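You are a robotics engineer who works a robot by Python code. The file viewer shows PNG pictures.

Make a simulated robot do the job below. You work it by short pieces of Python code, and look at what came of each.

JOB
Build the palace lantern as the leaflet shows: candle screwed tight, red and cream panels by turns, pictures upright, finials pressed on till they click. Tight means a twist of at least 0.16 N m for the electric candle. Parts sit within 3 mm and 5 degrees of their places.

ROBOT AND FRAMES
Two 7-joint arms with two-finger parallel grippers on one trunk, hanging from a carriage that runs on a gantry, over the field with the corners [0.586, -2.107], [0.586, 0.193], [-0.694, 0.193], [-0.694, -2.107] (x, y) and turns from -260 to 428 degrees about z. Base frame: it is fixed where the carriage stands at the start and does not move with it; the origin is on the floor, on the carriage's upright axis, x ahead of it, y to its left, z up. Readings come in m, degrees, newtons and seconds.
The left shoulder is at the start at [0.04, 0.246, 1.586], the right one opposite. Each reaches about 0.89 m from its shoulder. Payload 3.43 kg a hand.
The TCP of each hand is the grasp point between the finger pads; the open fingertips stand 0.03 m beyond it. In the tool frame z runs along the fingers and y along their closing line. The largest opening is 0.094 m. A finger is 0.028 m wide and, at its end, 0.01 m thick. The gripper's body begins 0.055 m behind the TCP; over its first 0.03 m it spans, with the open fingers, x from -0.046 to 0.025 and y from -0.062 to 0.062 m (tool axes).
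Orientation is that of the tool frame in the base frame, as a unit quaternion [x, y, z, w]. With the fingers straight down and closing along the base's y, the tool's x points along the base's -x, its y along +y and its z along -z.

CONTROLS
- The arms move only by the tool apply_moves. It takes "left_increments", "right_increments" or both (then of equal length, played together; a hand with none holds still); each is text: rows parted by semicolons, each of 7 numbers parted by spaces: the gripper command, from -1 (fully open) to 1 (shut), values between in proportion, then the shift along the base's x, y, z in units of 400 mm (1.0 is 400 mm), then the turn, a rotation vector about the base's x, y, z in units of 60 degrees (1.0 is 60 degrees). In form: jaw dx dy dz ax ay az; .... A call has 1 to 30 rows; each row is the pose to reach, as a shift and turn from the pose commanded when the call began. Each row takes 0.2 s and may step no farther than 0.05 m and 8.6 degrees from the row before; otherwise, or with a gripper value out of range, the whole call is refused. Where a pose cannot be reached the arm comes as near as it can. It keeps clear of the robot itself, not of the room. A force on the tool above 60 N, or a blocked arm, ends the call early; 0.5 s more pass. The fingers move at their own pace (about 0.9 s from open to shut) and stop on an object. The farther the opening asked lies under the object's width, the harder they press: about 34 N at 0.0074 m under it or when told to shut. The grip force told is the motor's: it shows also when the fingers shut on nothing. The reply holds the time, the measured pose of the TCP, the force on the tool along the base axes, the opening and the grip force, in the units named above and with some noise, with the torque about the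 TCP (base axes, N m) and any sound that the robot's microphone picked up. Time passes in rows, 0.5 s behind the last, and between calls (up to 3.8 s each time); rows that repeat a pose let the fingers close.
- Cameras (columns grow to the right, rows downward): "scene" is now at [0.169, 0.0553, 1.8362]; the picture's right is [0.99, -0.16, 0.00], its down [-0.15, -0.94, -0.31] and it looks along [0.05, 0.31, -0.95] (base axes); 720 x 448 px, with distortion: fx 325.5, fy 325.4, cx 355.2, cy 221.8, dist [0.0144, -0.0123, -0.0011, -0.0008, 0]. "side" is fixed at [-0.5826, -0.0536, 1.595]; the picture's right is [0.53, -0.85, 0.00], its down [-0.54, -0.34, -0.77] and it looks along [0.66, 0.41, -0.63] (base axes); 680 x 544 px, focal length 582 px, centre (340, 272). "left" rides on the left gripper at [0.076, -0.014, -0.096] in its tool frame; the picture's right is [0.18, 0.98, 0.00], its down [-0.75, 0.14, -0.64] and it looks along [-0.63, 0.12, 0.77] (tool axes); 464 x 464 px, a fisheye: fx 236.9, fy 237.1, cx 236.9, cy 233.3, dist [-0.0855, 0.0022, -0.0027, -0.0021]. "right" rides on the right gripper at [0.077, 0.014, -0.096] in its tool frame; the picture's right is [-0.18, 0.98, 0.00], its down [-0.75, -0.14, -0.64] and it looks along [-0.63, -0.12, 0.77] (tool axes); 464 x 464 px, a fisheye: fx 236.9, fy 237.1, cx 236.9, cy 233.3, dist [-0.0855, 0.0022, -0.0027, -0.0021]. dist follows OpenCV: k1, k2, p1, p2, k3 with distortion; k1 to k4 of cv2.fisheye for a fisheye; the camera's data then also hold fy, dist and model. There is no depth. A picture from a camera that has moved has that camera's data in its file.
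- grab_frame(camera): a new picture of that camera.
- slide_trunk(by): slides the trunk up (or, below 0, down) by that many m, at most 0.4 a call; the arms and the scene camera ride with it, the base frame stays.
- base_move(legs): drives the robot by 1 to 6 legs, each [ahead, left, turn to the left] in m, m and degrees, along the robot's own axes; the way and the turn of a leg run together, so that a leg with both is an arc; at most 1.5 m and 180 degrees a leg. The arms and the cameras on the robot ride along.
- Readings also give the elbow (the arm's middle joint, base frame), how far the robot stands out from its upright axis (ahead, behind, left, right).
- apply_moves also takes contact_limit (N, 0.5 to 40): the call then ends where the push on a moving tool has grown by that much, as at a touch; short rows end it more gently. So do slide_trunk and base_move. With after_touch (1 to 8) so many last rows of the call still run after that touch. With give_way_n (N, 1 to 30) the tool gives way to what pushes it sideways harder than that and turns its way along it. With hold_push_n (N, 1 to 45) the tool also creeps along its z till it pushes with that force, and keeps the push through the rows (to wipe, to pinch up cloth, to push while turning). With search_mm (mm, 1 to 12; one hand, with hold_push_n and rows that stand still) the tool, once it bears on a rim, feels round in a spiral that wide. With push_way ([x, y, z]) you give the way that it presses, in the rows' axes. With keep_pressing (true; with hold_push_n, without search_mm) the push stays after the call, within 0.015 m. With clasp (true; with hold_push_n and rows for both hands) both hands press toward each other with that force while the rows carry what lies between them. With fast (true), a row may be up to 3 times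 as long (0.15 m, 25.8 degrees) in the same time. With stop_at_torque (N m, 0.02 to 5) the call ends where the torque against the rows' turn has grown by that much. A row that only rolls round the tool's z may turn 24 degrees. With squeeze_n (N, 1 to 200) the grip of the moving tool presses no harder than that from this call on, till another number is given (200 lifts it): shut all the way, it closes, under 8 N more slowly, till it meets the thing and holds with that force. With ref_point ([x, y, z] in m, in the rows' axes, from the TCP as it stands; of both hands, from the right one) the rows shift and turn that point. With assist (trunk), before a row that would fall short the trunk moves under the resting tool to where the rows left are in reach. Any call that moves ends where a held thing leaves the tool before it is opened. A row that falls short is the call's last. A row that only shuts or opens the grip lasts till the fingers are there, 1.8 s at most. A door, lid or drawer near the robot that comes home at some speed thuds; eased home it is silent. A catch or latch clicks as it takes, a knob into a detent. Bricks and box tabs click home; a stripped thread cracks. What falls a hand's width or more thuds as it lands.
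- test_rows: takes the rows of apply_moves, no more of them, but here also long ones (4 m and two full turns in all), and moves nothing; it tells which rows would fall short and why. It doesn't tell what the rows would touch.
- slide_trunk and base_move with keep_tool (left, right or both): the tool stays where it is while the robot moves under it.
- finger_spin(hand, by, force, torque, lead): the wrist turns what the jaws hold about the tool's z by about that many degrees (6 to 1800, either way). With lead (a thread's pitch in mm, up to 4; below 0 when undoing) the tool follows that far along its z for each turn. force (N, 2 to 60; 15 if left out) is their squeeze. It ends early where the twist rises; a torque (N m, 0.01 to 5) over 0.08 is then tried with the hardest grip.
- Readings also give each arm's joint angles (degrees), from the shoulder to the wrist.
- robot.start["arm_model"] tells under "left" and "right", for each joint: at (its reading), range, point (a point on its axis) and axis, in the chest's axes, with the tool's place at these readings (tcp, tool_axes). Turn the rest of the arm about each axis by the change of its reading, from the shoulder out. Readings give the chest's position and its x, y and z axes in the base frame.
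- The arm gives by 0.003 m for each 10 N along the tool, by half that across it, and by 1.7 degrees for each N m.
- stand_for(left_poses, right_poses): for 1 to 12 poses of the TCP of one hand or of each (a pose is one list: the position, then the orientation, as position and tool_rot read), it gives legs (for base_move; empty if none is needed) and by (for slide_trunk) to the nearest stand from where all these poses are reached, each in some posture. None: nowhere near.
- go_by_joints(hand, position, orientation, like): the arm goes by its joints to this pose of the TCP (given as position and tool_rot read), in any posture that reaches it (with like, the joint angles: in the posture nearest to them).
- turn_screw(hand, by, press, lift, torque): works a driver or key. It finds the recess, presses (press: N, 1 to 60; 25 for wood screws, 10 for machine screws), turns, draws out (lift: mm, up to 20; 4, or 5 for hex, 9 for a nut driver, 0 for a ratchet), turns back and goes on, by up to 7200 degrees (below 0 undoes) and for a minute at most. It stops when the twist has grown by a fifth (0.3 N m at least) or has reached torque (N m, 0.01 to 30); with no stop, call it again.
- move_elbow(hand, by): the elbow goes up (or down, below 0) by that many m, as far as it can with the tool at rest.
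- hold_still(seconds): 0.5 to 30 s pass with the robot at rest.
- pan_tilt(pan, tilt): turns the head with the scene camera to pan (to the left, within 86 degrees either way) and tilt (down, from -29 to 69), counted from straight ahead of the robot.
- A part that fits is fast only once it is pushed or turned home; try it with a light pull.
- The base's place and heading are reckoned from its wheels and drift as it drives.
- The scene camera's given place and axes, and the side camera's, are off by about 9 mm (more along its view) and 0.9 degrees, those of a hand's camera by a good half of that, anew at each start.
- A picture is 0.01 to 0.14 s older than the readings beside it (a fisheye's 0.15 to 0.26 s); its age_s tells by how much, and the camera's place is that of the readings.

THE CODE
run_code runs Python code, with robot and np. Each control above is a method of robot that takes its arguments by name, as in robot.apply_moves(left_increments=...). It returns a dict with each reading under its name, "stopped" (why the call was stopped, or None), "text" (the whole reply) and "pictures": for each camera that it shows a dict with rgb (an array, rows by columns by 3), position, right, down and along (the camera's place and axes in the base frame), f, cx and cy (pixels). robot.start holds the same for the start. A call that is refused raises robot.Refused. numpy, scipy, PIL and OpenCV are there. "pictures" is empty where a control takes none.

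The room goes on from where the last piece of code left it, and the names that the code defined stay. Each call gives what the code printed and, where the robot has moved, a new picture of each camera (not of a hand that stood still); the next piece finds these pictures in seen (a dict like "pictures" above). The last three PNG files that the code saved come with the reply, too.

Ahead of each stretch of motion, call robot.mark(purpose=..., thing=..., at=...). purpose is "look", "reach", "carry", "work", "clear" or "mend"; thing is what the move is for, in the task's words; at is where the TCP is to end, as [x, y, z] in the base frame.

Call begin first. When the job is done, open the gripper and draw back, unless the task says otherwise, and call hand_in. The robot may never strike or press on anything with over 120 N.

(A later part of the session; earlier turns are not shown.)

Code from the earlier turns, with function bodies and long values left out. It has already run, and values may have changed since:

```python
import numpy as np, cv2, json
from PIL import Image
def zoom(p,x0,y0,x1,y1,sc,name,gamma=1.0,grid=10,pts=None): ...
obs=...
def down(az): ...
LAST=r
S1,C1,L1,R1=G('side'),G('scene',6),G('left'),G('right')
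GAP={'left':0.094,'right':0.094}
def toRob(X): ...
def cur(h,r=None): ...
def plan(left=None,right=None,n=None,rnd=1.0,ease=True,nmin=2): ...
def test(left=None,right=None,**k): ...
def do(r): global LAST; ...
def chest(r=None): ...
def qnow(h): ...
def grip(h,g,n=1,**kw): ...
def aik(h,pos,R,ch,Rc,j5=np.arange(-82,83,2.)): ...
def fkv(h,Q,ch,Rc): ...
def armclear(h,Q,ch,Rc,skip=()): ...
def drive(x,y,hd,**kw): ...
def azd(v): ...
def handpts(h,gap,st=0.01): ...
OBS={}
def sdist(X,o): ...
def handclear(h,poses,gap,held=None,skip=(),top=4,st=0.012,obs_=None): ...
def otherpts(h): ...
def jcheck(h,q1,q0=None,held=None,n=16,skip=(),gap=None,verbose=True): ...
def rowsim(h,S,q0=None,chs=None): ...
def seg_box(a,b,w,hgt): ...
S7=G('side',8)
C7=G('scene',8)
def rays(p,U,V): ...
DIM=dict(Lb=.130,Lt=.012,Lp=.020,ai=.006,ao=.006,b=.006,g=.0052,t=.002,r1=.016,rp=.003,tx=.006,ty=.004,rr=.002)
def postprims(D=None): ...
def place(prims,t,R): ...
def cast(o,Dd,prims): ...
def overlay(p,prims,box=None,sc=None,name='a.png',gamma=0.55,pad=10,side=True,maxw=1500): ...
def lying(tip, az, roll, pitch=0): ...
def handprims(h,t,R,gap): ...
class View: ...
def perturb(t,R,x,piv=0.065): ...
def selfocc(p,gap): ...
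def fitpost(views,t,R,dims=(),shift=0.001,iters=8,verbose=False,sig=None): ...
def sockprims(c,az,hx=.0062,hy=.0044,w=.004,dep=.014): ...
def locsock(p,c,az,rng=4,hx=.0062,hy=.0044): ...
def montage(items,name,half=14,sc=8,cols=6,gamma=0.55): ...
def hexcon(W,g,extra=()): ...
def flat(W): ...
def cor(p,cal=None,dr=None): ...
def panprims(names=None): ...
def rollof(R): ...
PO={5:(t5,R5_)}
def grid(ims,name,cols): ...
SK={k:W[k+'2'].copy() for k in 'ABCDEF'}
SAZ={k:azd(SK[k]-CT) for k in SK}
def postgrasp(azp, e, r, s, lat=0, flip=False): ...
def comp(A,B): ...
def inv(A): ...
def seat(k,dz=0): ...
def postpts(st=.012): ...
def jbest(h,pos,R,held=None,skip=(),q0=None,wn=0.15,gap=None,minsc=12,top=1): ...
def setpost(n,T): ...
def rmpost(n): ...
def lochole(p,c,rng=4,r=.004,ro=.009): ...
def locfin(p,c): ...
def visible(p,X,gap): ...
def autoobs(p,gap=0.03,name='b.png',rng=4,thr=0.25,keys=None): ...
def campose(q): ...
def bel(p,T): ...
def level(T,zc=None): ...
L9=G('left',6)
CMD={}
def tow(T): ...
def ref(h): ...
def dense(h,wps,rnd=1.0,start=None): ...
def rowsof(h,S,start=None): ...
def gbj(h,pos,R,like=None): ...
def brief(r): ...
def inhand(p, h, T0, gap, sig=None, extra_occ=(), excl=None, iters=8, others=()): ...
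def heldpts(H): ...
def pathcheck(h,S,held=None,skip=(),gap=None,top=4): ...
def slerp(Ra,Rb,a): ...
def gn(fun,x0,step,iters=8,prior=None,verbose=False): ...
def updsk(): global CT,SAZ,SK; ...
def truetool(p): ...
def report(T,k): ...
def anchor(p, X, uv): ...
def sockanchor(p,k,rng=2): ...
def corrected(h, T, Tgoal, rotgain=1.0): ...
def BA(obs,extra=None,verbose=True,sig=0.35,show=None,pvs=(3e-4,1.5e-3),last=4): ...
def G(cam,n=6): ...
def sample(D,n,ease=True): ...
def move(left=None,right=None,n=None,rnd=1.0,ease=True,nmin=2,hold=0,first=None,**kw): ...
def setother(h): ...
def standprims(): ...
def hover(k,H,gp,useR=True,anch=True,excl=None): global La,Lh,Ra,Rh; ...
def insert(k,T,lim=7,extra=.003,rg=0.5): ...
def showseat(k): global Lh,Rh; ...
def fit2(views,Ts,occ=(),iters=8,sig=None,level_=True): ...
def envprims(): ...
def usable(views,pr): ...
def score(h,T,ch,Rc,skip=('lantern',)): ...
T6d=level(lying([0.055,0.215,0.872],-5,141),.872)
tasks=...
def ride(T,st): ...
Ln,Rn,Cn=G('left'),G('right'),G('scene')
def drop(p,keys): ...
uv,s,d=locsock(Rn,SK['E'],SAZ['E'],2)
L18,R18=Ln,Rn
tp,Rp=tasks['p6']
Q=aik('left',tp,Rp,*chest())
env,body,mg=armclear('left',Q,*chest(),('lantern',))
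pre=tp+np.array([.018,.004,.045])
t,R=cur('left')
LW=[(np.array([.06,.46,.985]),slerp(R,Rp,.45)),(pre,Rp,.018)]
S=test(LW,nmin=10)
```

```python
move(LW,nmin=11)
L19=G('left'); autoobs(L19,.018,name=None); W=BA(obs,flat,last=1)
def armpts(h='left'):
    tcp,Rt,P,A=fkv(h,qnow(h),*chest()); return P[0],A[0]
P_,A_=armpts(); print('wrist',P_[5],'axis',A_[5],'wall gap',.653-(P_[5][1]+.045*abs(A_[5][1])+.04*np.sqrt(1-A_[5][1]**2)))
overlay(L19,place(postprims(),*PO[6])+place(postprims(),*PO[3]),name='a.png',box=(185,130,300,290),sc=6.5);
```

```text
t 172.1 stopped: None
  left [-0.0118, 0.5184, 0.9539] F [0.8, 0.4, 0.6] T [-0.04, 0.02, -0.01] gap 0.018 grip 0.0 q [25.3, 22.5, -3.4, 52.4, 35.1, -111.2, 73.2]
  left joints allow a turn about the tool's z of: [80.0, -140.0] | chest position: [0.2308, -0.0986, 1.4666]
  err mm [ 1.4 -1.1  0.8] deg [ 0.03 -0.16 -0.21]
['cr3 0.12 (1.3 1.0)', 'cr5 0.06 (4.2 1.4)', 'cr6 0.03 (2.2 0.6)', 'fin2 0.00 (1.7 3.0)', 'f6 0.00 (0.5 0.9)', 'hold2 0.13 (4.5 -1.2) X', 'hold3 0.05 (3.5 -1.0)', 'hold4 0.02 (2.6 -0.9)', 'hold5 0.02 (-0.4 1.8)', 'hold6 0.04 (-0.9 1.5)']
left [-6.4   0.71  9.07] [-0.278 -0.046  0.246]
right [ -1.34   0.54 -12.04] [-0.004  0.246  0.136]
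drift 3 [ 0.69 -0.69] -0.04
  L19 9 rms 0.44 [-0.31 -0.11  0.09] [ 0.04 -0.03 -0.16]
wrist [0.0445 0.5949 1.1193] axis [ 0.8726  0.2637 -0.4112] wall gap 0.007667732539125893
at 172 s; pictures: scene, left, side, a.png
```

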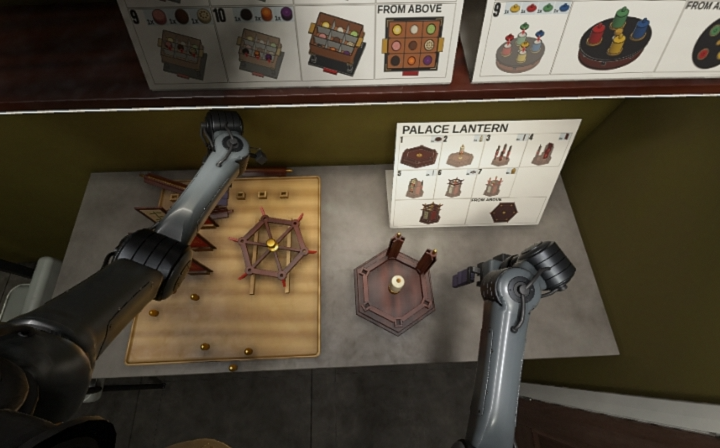

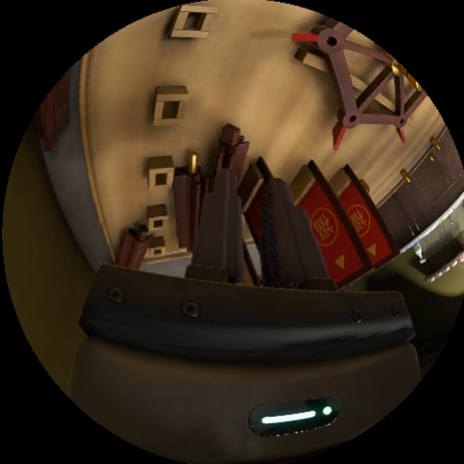

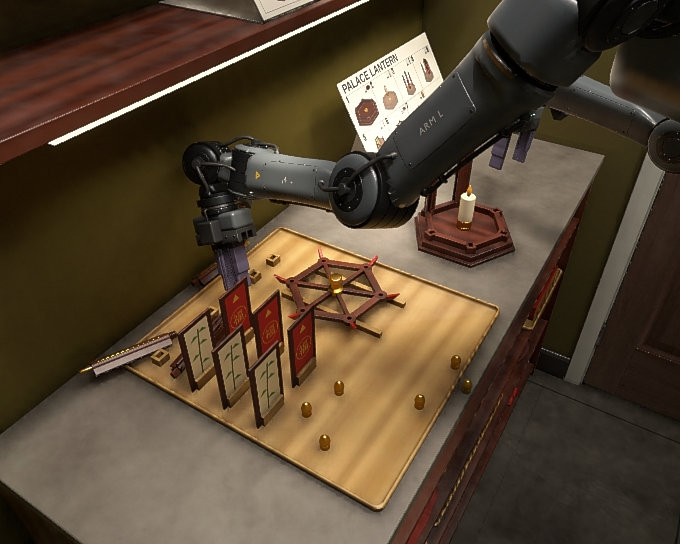

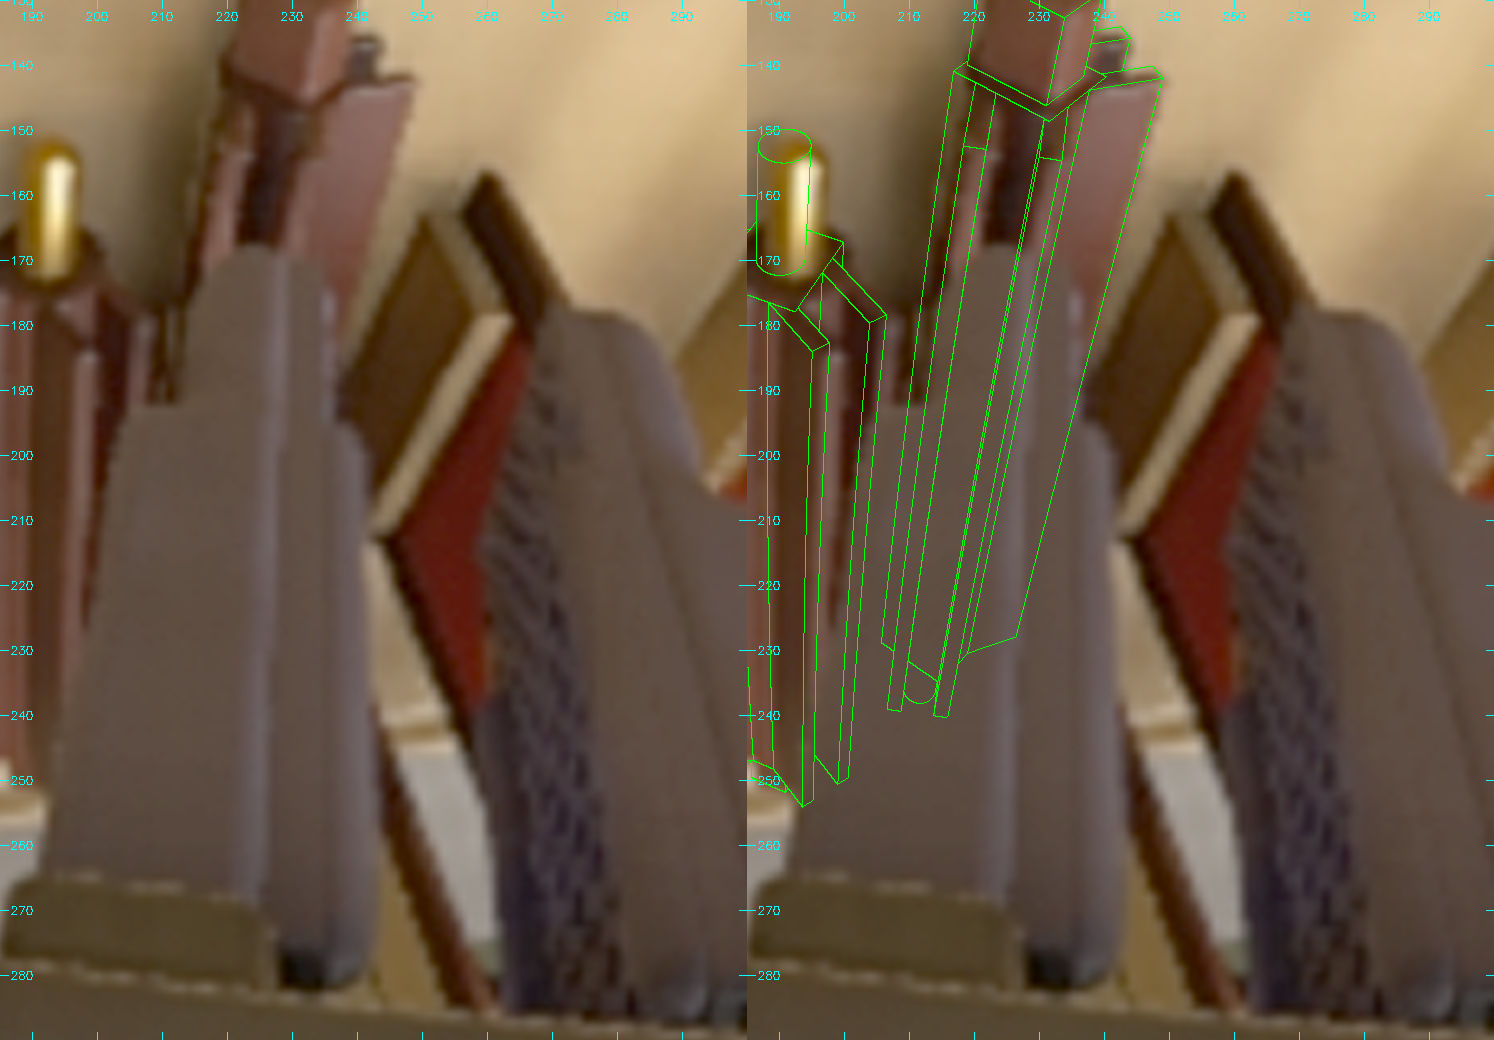

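```python
drop(L19,['fin2','f6']); W=BA(obs,flat,last=2,show=['hold3','hold4','hold5'])
oc=envprims(); fing=lambda p,g_:selfocc(p,g_)[:4]
vs=[(L19,dict(occ=oc+fing(L19,.018),grow=3,pad=3,keep=lambda U,V:V<255)),(L18,dict(occ=oc+fing(L18,.02),grow=2,pad=3,keep=lambda U,V:(V<268)&(U<183))),(C7,dict(occ=oc,grow=1,pad=2)),(S7,dict(occ=oc,grow=1,pad=2)),(R1,dict(occ=oc,grow=1,pad=2))]
Ts=fit2(vs,[PO[6],PO[3]],iters=7); PO[6],PO[3]=[level(T) for T in Ts]
for n in(6,3): print(n,PO[n][0],PO[n][0]+PO[n][1][:,2]*.149,rollof(PO[n][1])); setpost(n,PO[n])
overlay(L19,place(postprims(),*PO[6])+place(postprims(),*PO[3]),name='a.png',box=(165,118,260,220),sc=7.5)
def primclear(T,gap,prims,h='left'):
    X=handpts(h,gap,.003); X=np.r_[X['tip'],X['finger']]@T[1].T+T[0]; return [round(float(sdist(X,p[1:]).min())*1000,1) for p in prims]
for s,gap in((.015,.018),(.012,.017),(.010,.017)):
    g6=postgrasp(-120,110,.0065,s); T=comp(PO[6],g6); print(s,gap,'p6',primclear(T,gap,place(postprims(),*PO[6])),'p3',primclear(T,gap,place(postprims(),*PO[3])))
```

```text
left [-6.49  0.65  9.03] [-0.31  -0.028  0.284]
right [ -1.39   0.47 -12.1 ] [-0.026  0.249  0.151]
drift 3 [ 0.32 -0.46] -0.1
  R18 3 rms 0.11 [-0.08 -0.1  -0.07] [ 0.05 -0.   -0.03]
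  L19 7 rms 0.13 [-0.31 -0.07  0.07] [ 0.01 -0.01 -0.08]
hold3 [0.0088 0.5491 0.8791]
hold4 [-0.0529  0.5498  0.8794]
hold5 [-0.1153  0.5501  0.8787]
231.17094467671643 0.035591800925246324 [[-0.5 -0.5  0.1]
 [-0.2 -0.5  0.8]] [[ 0.7 -0.2  0.3]
 [ 0.6  0.1  0.9]]
6 [-0.0227  0.5     0.8727] [-0.1705  0.4808  0.8727] 142.53447350763275
3 [-0.1819  0.5065  0.8712] [-0.0341  0.5257  0.8712] 142.31278367168153
0.015 0.018 p6 [3.5, 5.7, 4.7, 13.0, 3.6, 3.6, 102.8, 10.3] p3 [2.1, 128.9, 8.1, 13.1, -0.7, 0.3, 3.1, 14.4]
0.012 0.017 p6 [3.3, 5.0, 4.6, 12.8, 3.1, 3.1, 105.8, 11.1] p3 [3.3, 131.9, 8.8, 14.1, 1.8, 3.0, 3.9, 16.6]
0.01 0.017 p6 [3.6, 5.0, 5.2, 13.2, 3.1, 3.1, 107.8, 11.7] p3 [4.7, 133.9, 9.4, 14.6, 3.8, 4.7, 4.1, 18.1]
at 172 s; pictures: a.png
```

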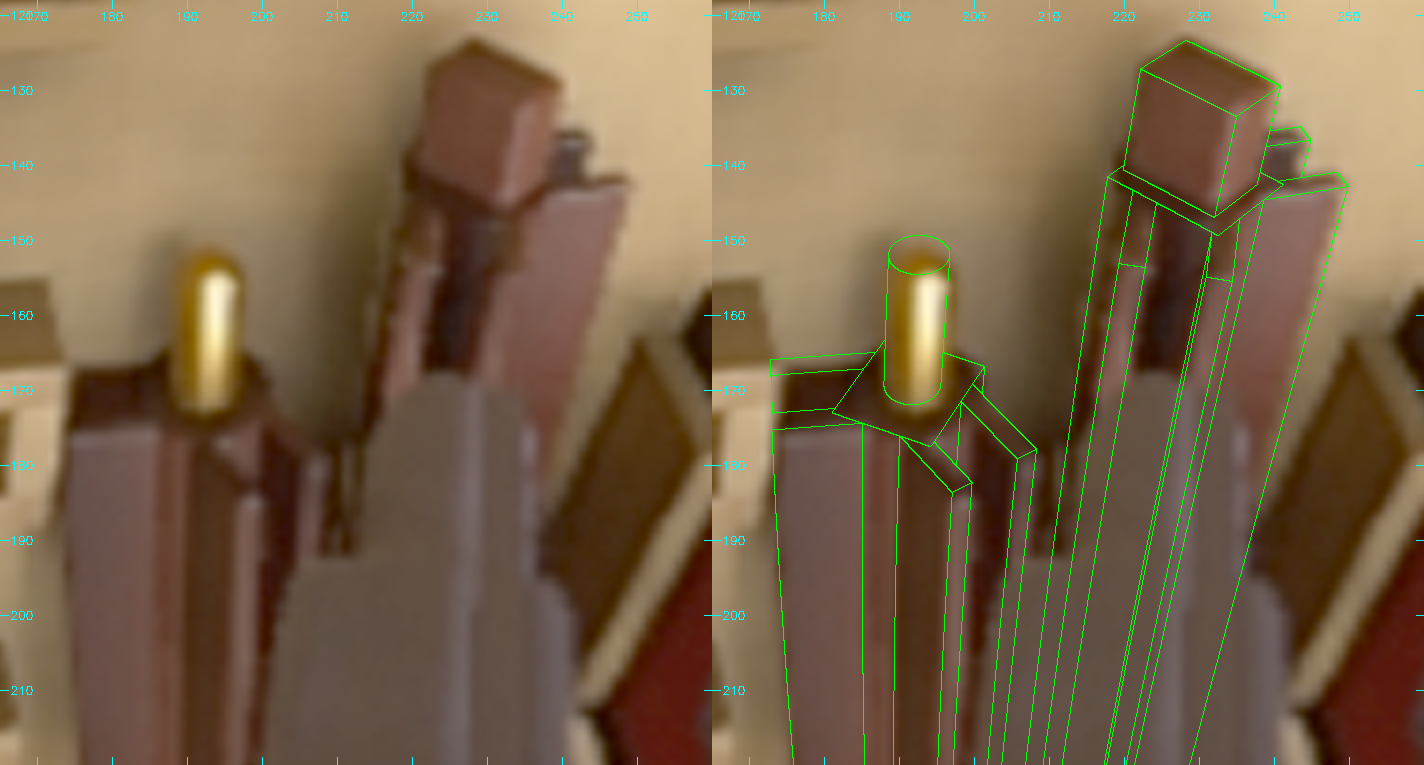

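```python
DIM.update(ai=.007,ao=.007,b=.005)
g6=postgrasp(-120,110,.006,.011); Pb=bel(L19,PO[6]); tp,Rp=comp(Pb,g6)
LW=[(tp-Rp[:,2]*.016,Rp),(tp,Rp)]; S,_=plan(LW,nmin=7,rnd=.3); pathcheck('left',S,skip=('post6','pin6','post3','pin3'))
move(LW,nmin=7,rnd=.3,contact_limit=3)
print(np.round(comp(inv(Pb),cur('left'))[0]-g6[0],4))
L20=G('left'); overlay(L20,place(postprims(),*Pb)+place(postprims(),*bel(L19,PO[3])),name='a.png',box=(175,130,300,260),sc=6);
```

```text
[(('tip', 'tray'), (0.0092, 6)), (('tip', 'table'), (0.0132, 6)), (('tip', 'hold3'), (0.0151, 6)), (('body', 'red1'), (0.0153, 6))]
t 174.5 stopped: None
  left [-0.0275, 0.5152, 0.9083] F [0.1, 1.0, 0.2] T [-0.02, 0.01, 0.03] gap 0.018 grip 0.0 q [27.6, 19.9, 1.6, 41.5, 32.7, -100.7, 73.1]
  left joints allow a turn about the tool's z of: [100.0, -120.0] | chest position: [0.2307, -0.0986, 1.4666]
  err mm [-0.9  0.8 -0.6] deg [ 0.37 -0.09  0.2 ]
[ 0.001  -0.0003  0.0008]
at 174 s; pictures: scene, left, side, a.png
```

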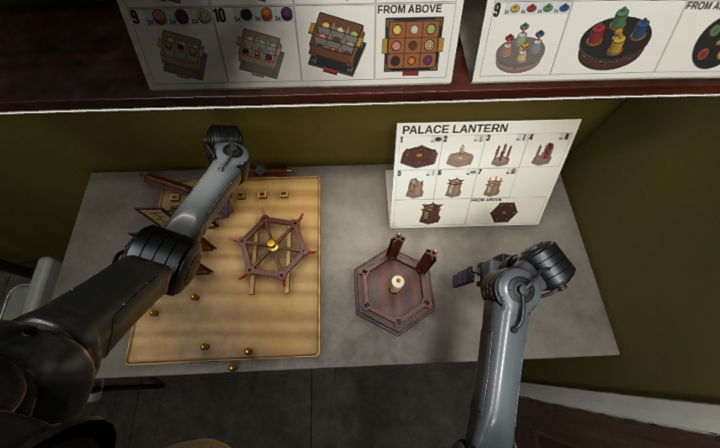

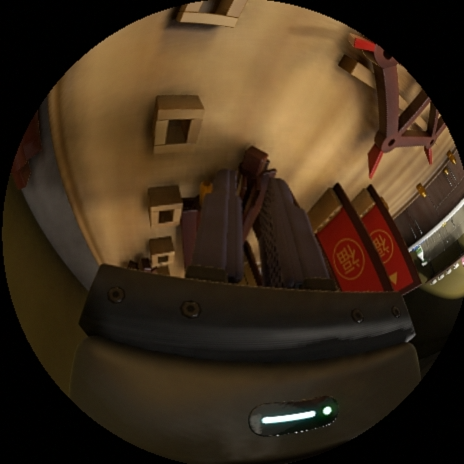

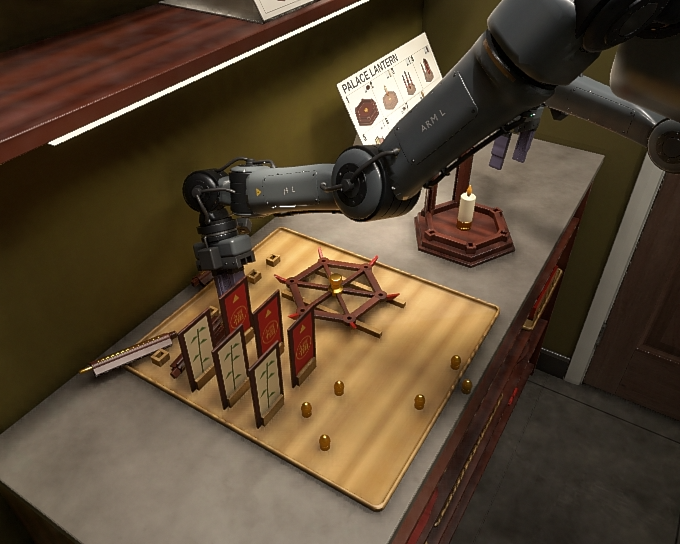

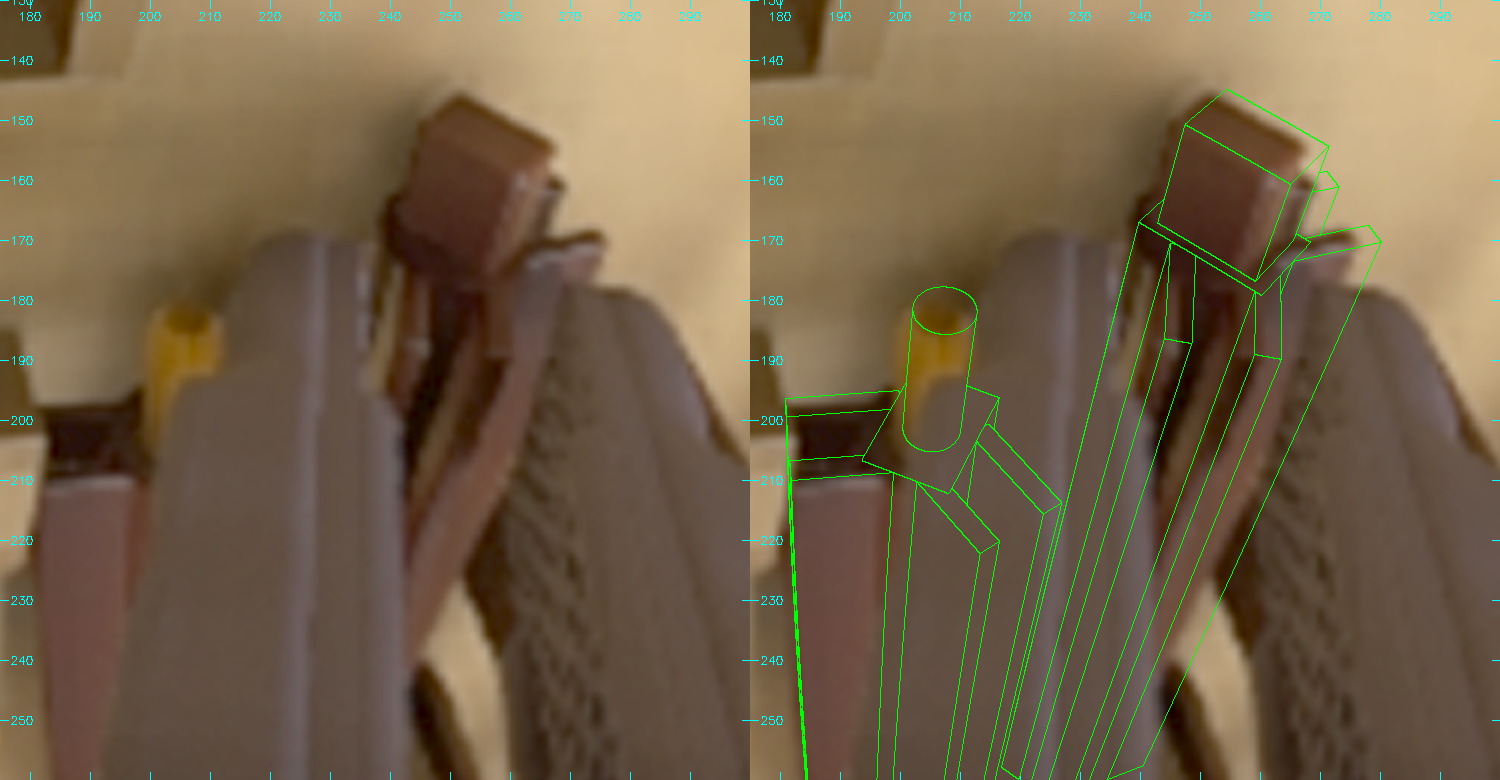

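```python
import inspect
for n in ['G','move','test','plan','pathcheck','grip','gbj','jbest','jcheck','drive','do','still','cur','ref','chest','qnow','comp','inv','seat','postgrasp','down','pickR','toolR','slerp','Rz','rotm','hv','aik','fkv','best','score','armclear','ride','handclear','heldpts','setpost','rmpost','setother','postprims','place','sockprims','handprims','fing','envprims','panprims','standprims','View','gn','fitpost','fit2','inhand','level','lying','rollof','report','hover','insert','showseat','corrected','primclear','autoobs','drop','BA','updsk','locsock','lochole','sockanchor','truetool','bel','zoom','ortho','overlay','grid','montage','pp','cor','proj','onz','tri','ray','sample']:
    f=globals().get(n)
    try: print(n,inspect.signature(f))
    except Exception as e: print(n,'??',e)
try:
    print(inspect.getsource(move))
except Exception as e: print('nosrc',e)
print(cur('left'),GAP,CMD)
print(OBS.keys())
print(T6d, Pb)
```

```text
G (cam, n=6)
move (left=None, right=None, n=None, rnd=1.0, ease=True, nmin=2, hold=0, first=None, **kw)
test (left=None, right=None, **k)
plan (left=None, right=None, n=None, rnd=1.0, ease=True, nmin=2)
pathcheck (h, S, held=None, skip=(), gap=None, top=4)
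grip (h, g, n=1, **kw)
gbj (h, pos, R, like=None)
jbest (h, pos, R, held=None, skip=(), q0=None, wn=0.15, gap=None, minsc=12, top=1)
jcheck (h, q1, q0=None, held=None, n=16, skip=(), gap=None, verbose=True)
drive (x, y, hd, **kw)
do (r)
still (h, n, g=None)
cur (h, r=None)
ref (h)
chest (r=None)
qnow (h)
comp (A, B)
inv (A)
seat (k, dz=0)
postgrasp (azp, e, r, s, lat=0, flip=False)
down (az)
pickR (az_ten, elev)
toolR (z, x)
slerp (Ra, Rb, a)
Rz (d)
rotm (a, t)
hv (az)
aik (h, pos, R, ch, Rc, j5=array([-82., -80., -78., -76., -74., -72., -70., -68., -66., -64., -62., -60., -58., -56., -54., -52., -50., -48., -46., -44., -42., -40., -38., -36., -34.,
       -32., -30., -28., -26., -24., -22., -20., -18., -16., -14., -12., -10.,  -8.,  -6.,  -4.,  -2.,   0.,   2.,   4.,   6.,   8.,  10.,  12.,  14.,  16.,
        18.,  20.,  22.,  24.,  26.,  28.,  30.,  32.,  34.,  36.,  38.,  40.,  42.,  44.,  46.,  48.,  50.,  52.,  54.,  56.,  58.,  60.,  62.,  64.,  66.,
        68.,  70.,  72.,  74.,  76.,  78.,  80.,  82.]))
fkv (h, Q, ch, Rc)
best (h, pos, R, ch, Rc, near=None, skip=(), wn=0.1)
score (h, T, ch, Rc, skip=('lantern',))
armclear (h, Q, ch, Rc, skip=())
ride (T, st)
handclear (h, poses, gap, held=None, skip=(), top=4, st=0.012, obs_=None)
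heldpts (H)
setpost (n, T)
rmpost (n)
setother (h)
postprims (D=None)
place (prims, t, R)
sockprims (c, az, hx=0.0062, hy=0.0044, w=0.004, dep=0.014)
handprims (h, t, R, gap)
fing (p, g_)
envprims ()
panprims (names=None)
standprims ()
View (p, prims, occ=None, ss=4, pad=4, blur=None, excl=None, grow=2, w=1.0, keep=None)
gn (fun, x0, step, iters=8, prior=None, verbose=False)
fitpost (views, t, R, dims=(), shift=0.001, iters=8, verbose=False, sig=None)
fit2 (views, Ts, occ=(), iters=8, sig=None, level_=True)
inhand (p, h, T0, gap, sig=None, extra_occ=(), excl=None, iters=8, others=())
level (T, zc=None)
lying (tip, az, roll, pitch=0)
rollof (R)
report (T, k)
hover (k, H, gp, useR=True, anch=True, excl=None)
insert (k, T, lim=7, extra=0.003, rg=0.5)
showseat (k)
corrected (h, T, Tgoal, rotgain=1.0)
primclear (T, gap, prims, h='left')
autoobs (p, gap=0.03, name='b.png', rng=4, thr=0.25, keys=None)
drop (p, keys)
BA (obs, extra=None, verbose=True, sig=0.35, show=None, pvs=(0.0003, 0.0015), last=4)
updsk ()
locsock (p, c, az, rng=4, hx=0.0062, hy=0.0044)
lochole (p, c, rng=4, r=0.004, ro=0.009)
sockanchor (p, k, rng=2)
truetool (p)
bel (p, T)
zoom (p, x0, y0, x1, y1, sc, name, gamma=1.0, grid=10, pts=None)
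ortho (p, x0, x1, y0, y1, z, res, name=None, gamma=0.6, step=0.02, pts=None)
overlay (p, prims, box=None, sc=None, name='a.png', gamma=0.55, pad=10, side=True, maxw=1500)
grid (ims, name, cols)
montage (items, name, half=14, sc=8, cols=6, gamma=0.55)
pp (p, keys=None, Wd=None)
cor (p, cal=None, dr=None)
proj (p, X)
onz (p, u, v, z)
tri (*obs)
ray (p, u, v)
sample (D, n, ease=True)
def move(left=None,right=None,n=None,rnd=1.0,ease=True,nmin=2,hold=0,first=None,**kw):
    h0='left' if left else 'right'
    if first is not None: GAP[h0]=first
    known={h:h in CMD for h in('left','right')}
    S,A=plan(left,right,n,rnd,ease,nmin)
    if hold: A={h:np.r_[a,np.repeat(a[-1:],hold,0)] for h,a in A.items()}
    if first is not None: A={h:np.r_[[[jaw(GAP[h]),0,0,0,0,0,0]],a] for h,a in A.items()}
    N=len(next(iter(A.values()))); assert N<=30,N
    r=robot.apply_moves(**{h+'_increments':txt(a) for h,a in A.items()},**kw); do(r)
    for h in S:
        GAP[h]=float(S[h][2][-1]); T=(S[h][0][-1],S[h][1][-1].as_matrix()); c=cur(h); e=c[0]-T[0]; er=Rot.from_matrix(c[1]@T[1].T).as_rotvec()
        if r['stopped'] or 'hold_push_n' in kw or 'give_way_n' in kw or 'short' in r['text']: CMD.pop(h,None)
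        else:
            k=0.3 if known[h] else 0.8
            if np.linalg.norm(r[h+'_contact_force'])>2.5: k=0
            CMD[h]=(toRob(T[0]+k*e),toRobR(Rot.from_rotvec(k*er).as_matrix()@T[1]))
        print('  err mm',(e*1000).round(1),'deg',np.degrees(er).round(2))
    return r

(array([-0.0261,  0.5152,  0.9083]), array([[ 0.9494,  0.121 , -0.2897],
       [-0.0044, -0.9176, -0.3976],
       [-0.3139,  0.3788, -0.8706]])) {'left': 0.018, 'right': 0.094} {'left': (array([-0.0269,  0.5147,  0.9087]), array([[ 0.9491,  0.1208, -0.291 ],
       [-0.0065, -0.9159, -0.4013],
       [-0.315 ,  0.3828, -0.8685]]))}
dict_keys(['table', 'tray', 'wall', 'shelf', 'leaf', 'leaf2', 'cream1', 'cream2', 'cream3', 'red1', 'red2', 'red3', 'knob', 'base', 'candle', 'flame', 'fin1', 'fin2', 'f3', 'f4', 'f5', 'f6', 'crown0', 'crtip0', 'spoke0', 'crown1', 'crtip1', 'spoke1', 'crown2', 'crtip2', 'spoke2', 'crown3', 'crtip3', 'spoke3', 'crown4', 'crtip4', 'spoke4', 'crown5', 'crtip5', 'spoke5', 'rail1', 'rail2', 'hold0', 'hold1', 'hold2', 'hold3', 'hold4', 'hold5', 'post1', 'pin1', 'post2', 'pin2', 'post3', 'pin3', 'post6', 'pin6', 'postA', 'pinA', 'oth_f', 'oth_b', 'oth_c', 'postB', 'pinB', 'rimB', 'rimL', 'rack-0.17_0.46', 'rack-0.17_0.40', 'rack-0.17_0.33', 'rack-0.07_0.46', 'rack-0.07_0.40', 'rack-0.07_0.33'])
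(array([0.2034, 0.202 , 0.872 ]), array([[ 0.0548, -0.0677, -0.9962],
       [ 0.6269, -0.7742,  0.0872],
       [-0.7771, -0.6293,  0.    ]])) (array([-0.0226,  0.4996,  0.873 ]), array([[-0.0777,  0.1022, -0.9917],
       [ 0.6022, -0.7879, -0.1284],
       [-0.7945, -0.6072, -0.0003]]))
at 174 s; pictures: none, as the robot has not moved
```

```python
print(tasks)
Sc=G('scene'); Sd=G('side'); L=G('left')
Image.fromarray(Sc['rgb']).resize((1440,896),Image.BICUBIC).save('s.png')
zoom(Sd,0,0,680,544,2,'d.png',0.7,50); zoom(L,0,0,464,464,2,'l.png',0.6,50)
```

```text
{'p6': (array([-0.0293,  0.5143,  0.9081]), array([[ 0.9486,  0.1258, -0.2904],
       [-0.0006, -0.9169, -0.3992],
       [-0.3165,  0.3788, -0.8697]])), 'put6': (array([0.1999, 0.2163, 0.9084]), array([[ 0.9254, -0.0814, -0.3701],
       [-0.204 , -0.93  , -0.3057],
       [-0.3193,  0.3584, -0.8773]])), 're6': (array([0.0799, 0.2267, 0.908 ]), array([[ 0.8339, -0.0814,  0.5458],
       [ 0.1334, -0.93  , -0.3424],
       [ 0.5355,  0.3584, -0.7647]])), 'p3': (array([-0.0507,  0.511 ,  0.9047]), array([[-0.6254, -0.1283, -0.7697],
       [-0.3607,  0.9222,  0.1393],
       [ 0.6919,  0.3648, -0.623 ]])), 'p2': (array([-0.2087,  0.5871,  0.9064]), array([[ 0.9421, -0.3325, -0.0426],
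       [-0.314 , -0.9199,  0.2348],
       [-0.1173, -0.2079, -0.9711]])), 'p1': (array([0.1507, 0.6145, 0.8953]), array([[-0.9992,  0.0357,  0.019 ],
       [ 0.0404,  0.8822,  0.4691],
       [ 0.    ,  0.4695, -0.8829]])), '6C': (array([0.4664, 0.2016, 1.0224]), array([[-0.4949, -0.5054,  0.7068],
       [-0.2899,  0.8629,  0.414 ],
       [-0.8192,  0.    , -0.5736]])), '3D': (array([0.3946, 0.1961, 1.0285]), array([[-0.6459,  0.4946,  0.5816],
       [ 0.3675,  0.8691, -0.3309],
       [-0.6691,  0.    , -0.7431]])), '2E': (array([0.3317, 0.2129, 0.9722]), array([[-0.    , -0.3315,  0.9435],
       [-0.    ,  0.9435,  0.3315],
       [-1.    , -0.    , -0.    ]])), '1F': (array([0.3249, 0.3059, 1.0442]), array([[-0.    ,  0.0286,  0.9996],
       [ 0.    ,  0.9996, -0.0286],
       [-1.    ,  0.    , -0.    ]]))}
at 174 s; pictures: s.png, d.png, l.png
```

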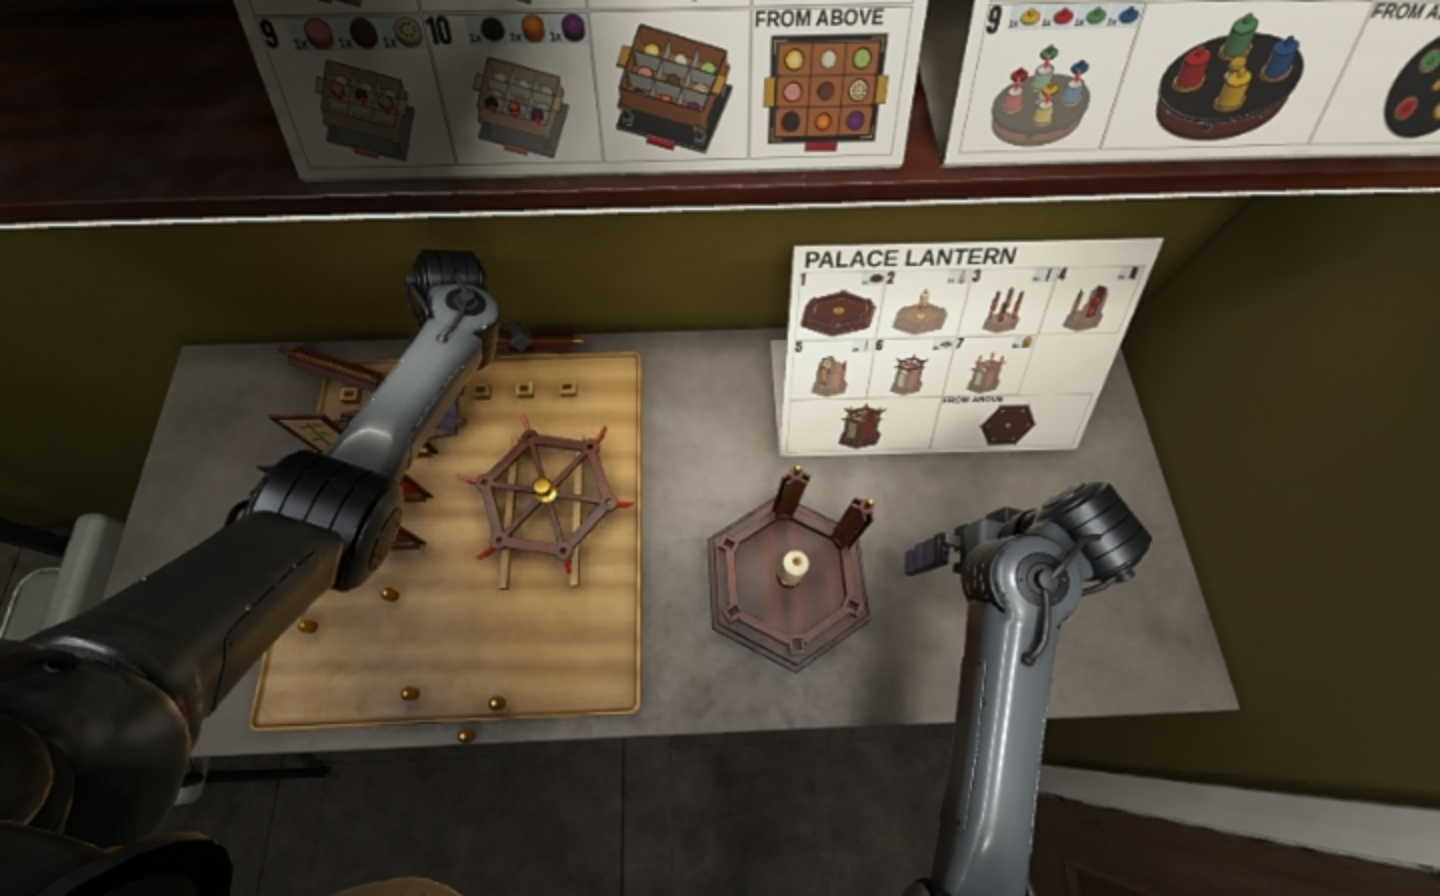

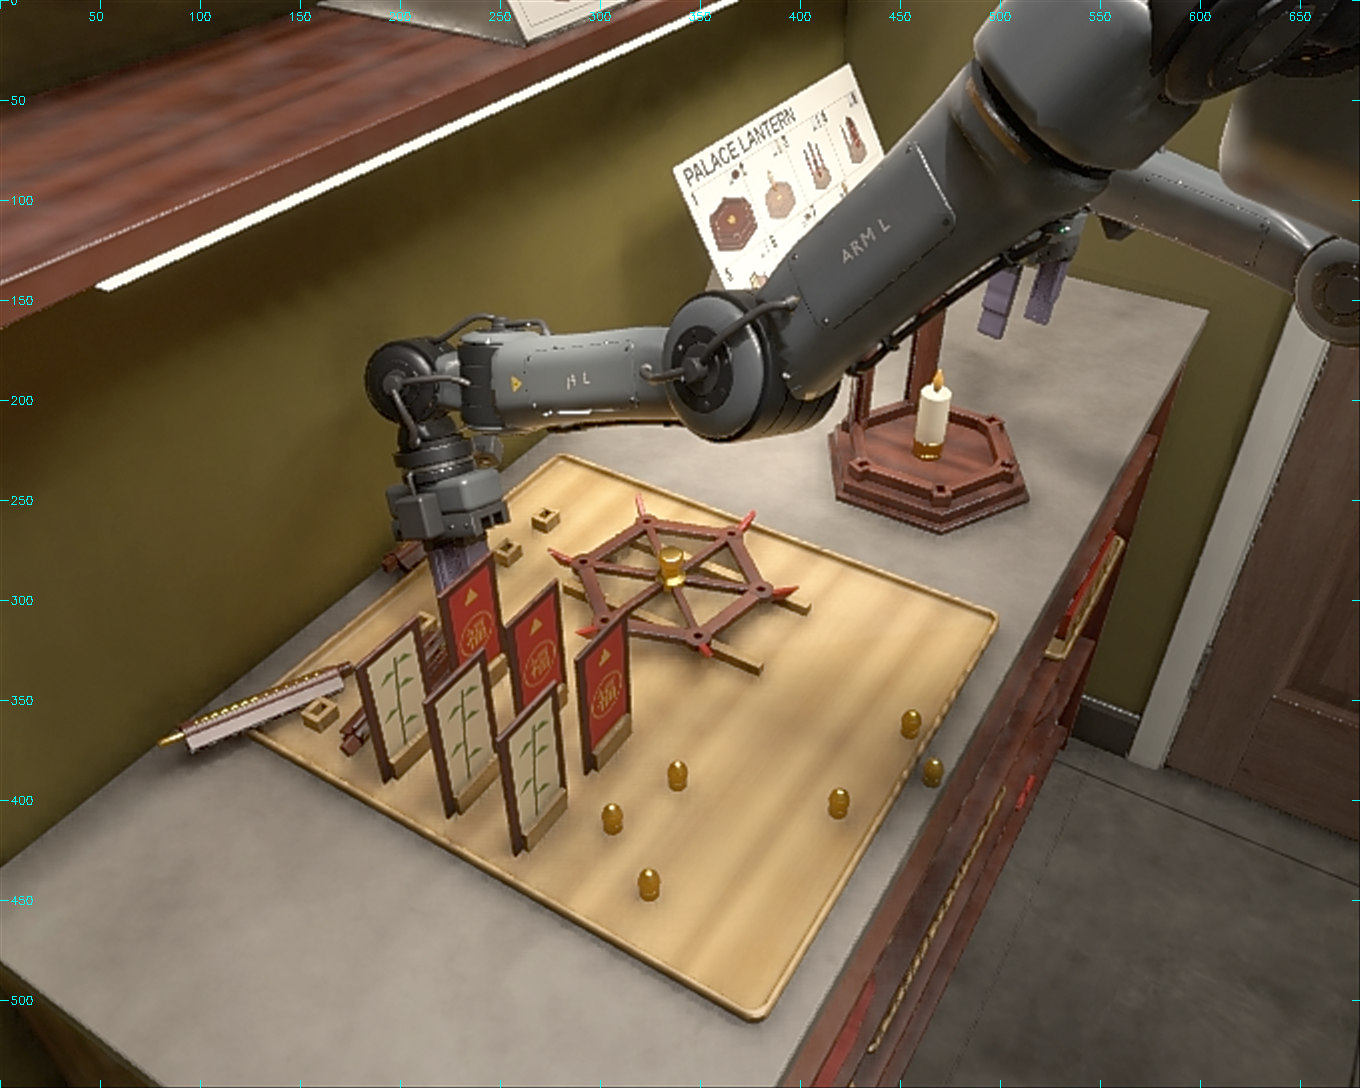

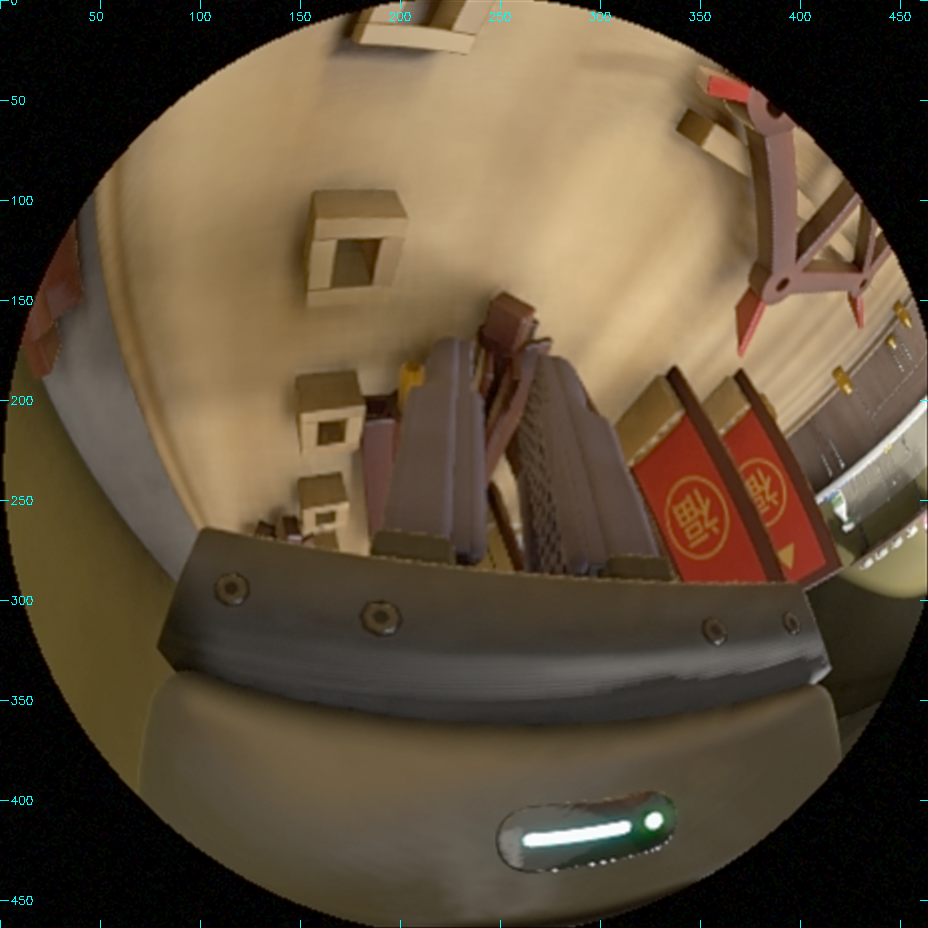

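```python
robot.mark(purpose='reach',thing='post',at=[float(v) for v in toRob(cur('left')[0])])
T_before=cur('left')
grip('left',0.0,squeeze_n=32)
H6=comp(inv(cur('left')),Pb); print(H6, inv(g6))
L21=G('left'); 
gp=LAST['left_finger_gap']; print(gp)
overlay(L21,place(postprims(),*comp(cur('left'),H6)),box=(190,130,310,300),sc=6,name='a.png')
```

```text
t 175.2 stopped: None
  left [-0.0275, 0.5154, 0.908] F [-0.1, 0.7, 0.0] T [0.04, -0.04, -0.13] gap 0.0103 grip 33.3 q [28.0, 19.9, 1.5, 40.7, 32.3, -100.7, 73.1]
  left joints allow a turn about the tool's z of: [100.0, -120.0] | chest position: [0.2308, -0.0985, 1.4666]
(array([0.0145, 0.0012, 0.0357]), array([[ 0.172 ,  0.2924, -0.9407],
       [-0.8679,  0.4967, -0.0042],
       [ 0.466 ,  0.8172,  0.3392]])) (array([0.014 , 0.    , 0.0364]), array([[ 0.171 ,  0.2962, -0.9397],
       [-0.866 ,  0.5   , -0.    ],
       [ 0.4698,  0.8138,  0.342 ]]))
0.0103
at 175 s; pictures: scene, left, side, a.png
```

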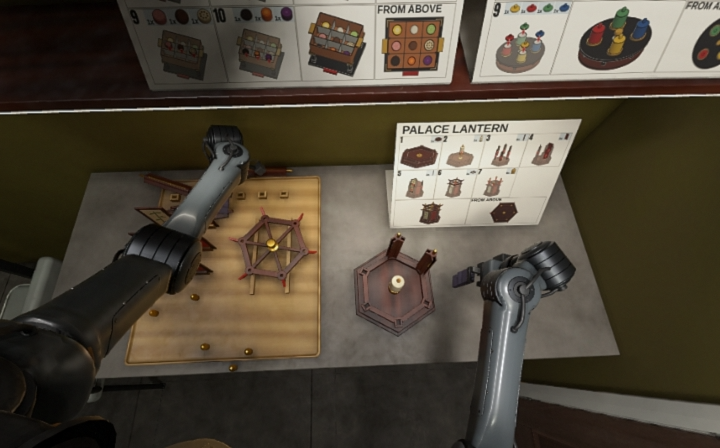

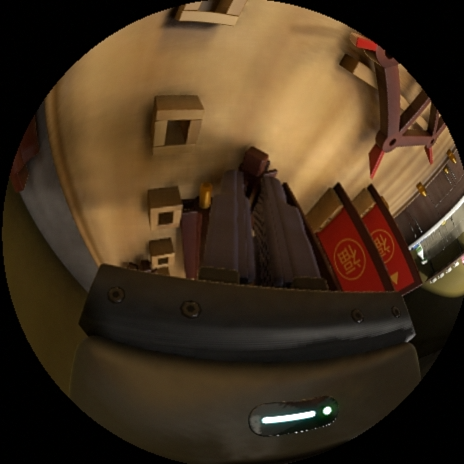

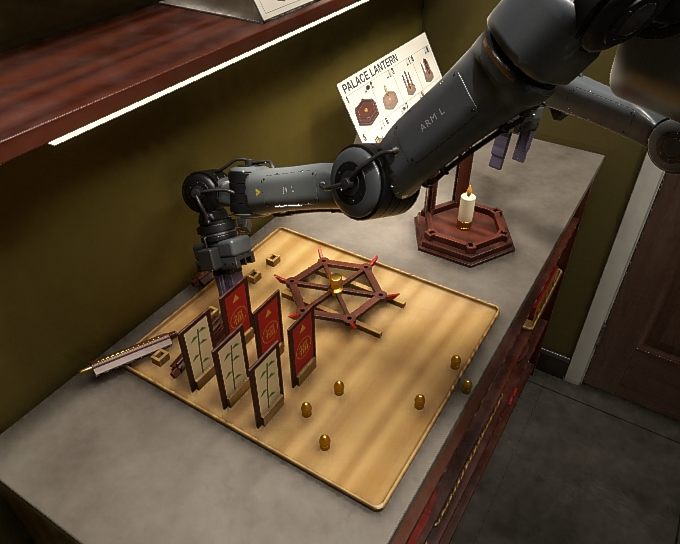

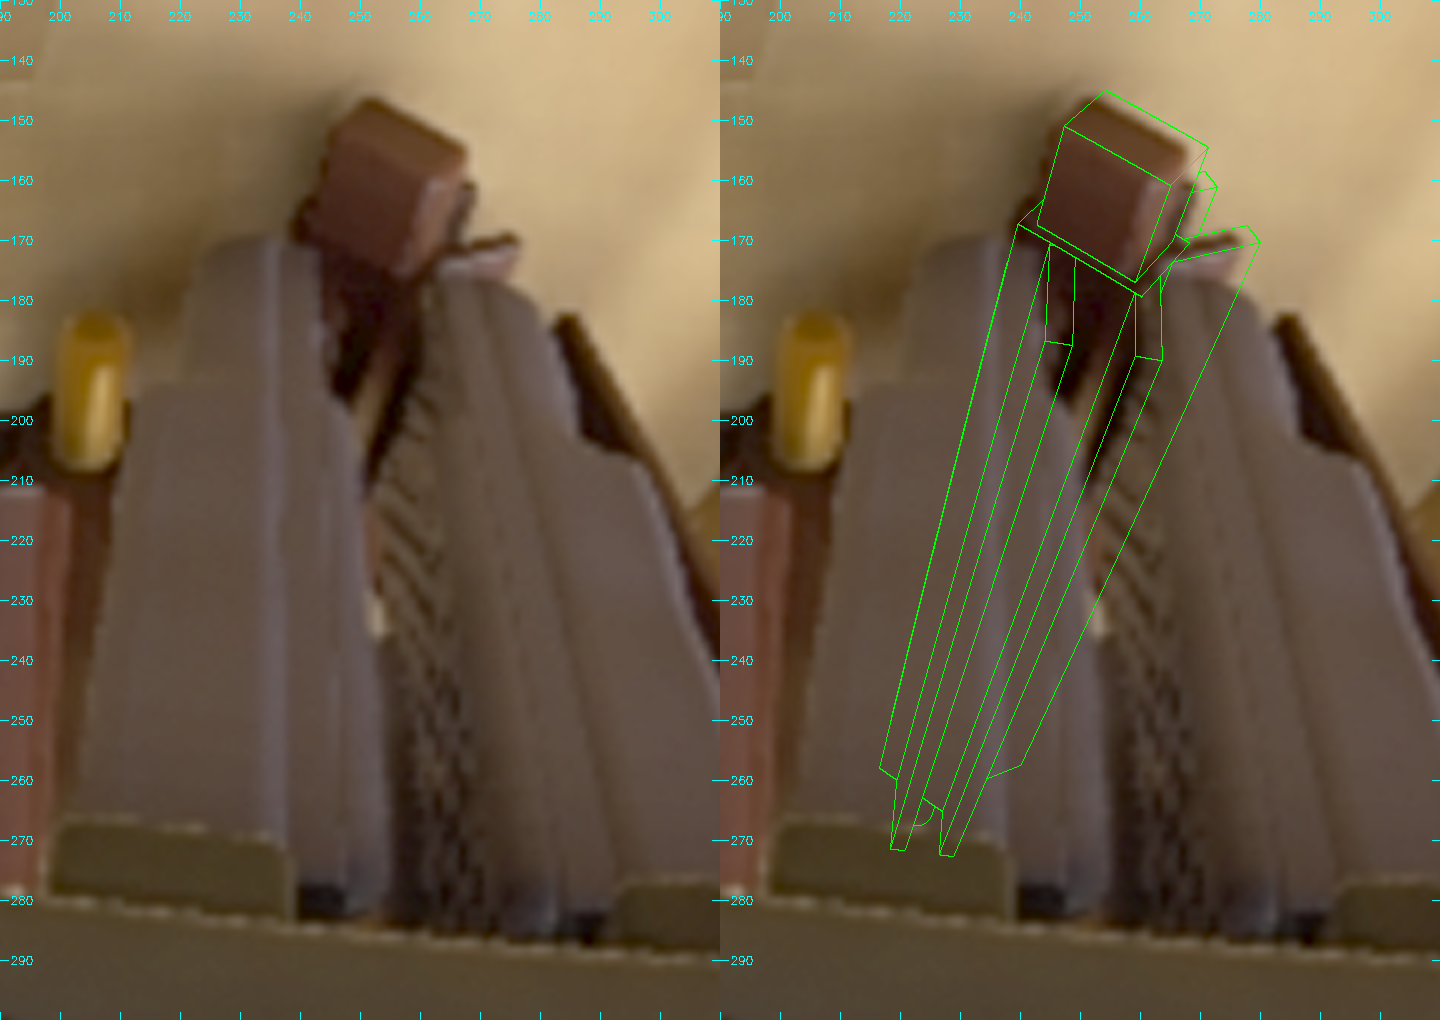

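```python
H6=(np.array([H6[0][0],0,H6[0][2]]),inv(g6)[1]); rmpost(6); setother('left')
t0,R0=ref('left'); Tput=comp(T6d,inv(H6)); print(Tput)
wp=[(t0+[0,-.001,.035],R0,0.0),(t0+[.10,-.012,.06],R0,0.0),(np.array([.17,.40,.985]),slerp(R0,Tput[1],.5),0.0),(Tput[0]+[0,0.03,.06],Tput[1],0.0),(Tput[0]+[0,0,.008],Tput[1],0.0)]
S=test(wp); pathcheck('left',S,heldpts(H6),gap=.011,top=8)
ch,Rc=chest(); q=qnow('left')
for t,R in zip(S['left'][0],S['left'][1].as_matrix()):
    Q=aik('left',t,R,ch,Rc); i=np.argmin(np.abs(Q-q).sum(1)); q=Q[i]; env,body,mg=armclear('left',q[None],ch,Rc,('lantern',)); print(t.round(3),q.round(),env.round(3),body.round(3))
```

```text
(array([0.2033, 0.2159, 0.908 ]), array([[ 0.9254, -0.0814, -0.3701],
       [-0.204 , -0.93  , -0.3057],
       [-0.3193,  0.3584, -0.8773]]))
rows 13 left hand would fall short: row 4, 5, 6, 7, 8, 9, 10, 11, 12, 13 (row 4: joint 6 at its end (1 is at the shoulder); short by 0.035 m and 1.0 degrees; another posture of the arm reaches the last pose; with assist the robot looks for a place from which the rows are in reach)
[(('held', 'red1'), (-0.0027, 2)), (('held', 'cream1'), (0.0016, 0)), (('held', 'rack-0.17_0.46'), (0.0064, 0)), (('held', 'rack-0.07_0.46'), (0.0082, 0)), (('held', 'tray'), (0.0094, 12)), (('held', 'table'), (0.0134, 12)), (('held', 'post3'), (0.0137, 0)), (('tip', 'post3'), (0.0151, 0))]
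[-0.023  0.514  0.932] [  25.   22.   -0.   50.   32. -107.   74.] [0.006] [0.167]
[0.011 0.51  0.953] [  24.   21.   -4.   56.   32. -113.   78.] [0.011] [0.164]
[0.056 0.504 0.964] [  23.   17.    2.   62.   12. -115.   97.] [0.018] [0.148]
[0.094 0.482 0.972] [ 70.  -5. 107.  45.  82.  21.  -9.] [-0.011] [0.153]
[0.126 0.447 0.978] [ 71. -17. 105.  60.  80.  18. -14.] [-0.009] [0.124]
[0.158 0.413 0.983] [ 82. -23. 126.  75.  62.  29. -26.] [-0.004] [0.116]
[0.176 0.371 0.982] [  92.   19. -147.   84.  -54.   28.  -94.] [-0.01] [0.207]
[0.186 0.325 0.977] [  91.   18. -144.   91.  -54.   23.  -89.] [-0.004] [0.206]
[0.196 0.279 0.972] [  89.   17. -142.   97.  -54.   18.  -84.] [-0.001] [0.201]
[0.203 0.24  0.955] [  86.   14. -140.   99.  -54.   14.  -80.] [0.006] [0.194]
[0.203 0.223 0.928] [  81.   13. -140.   96.  -54.   11.  -80.] [0.01] [0.188]
[0.203 0.217 0.917] [  79.   13. -139.   94.  -54.   10.  -80.] [0.011] [0.185]
[0.203 0.216 0.916] [  79.   13. -139.   94.  -54.   10.  -80.] [0.012] [0.184]
at 175 s; pictures: scene, side
```

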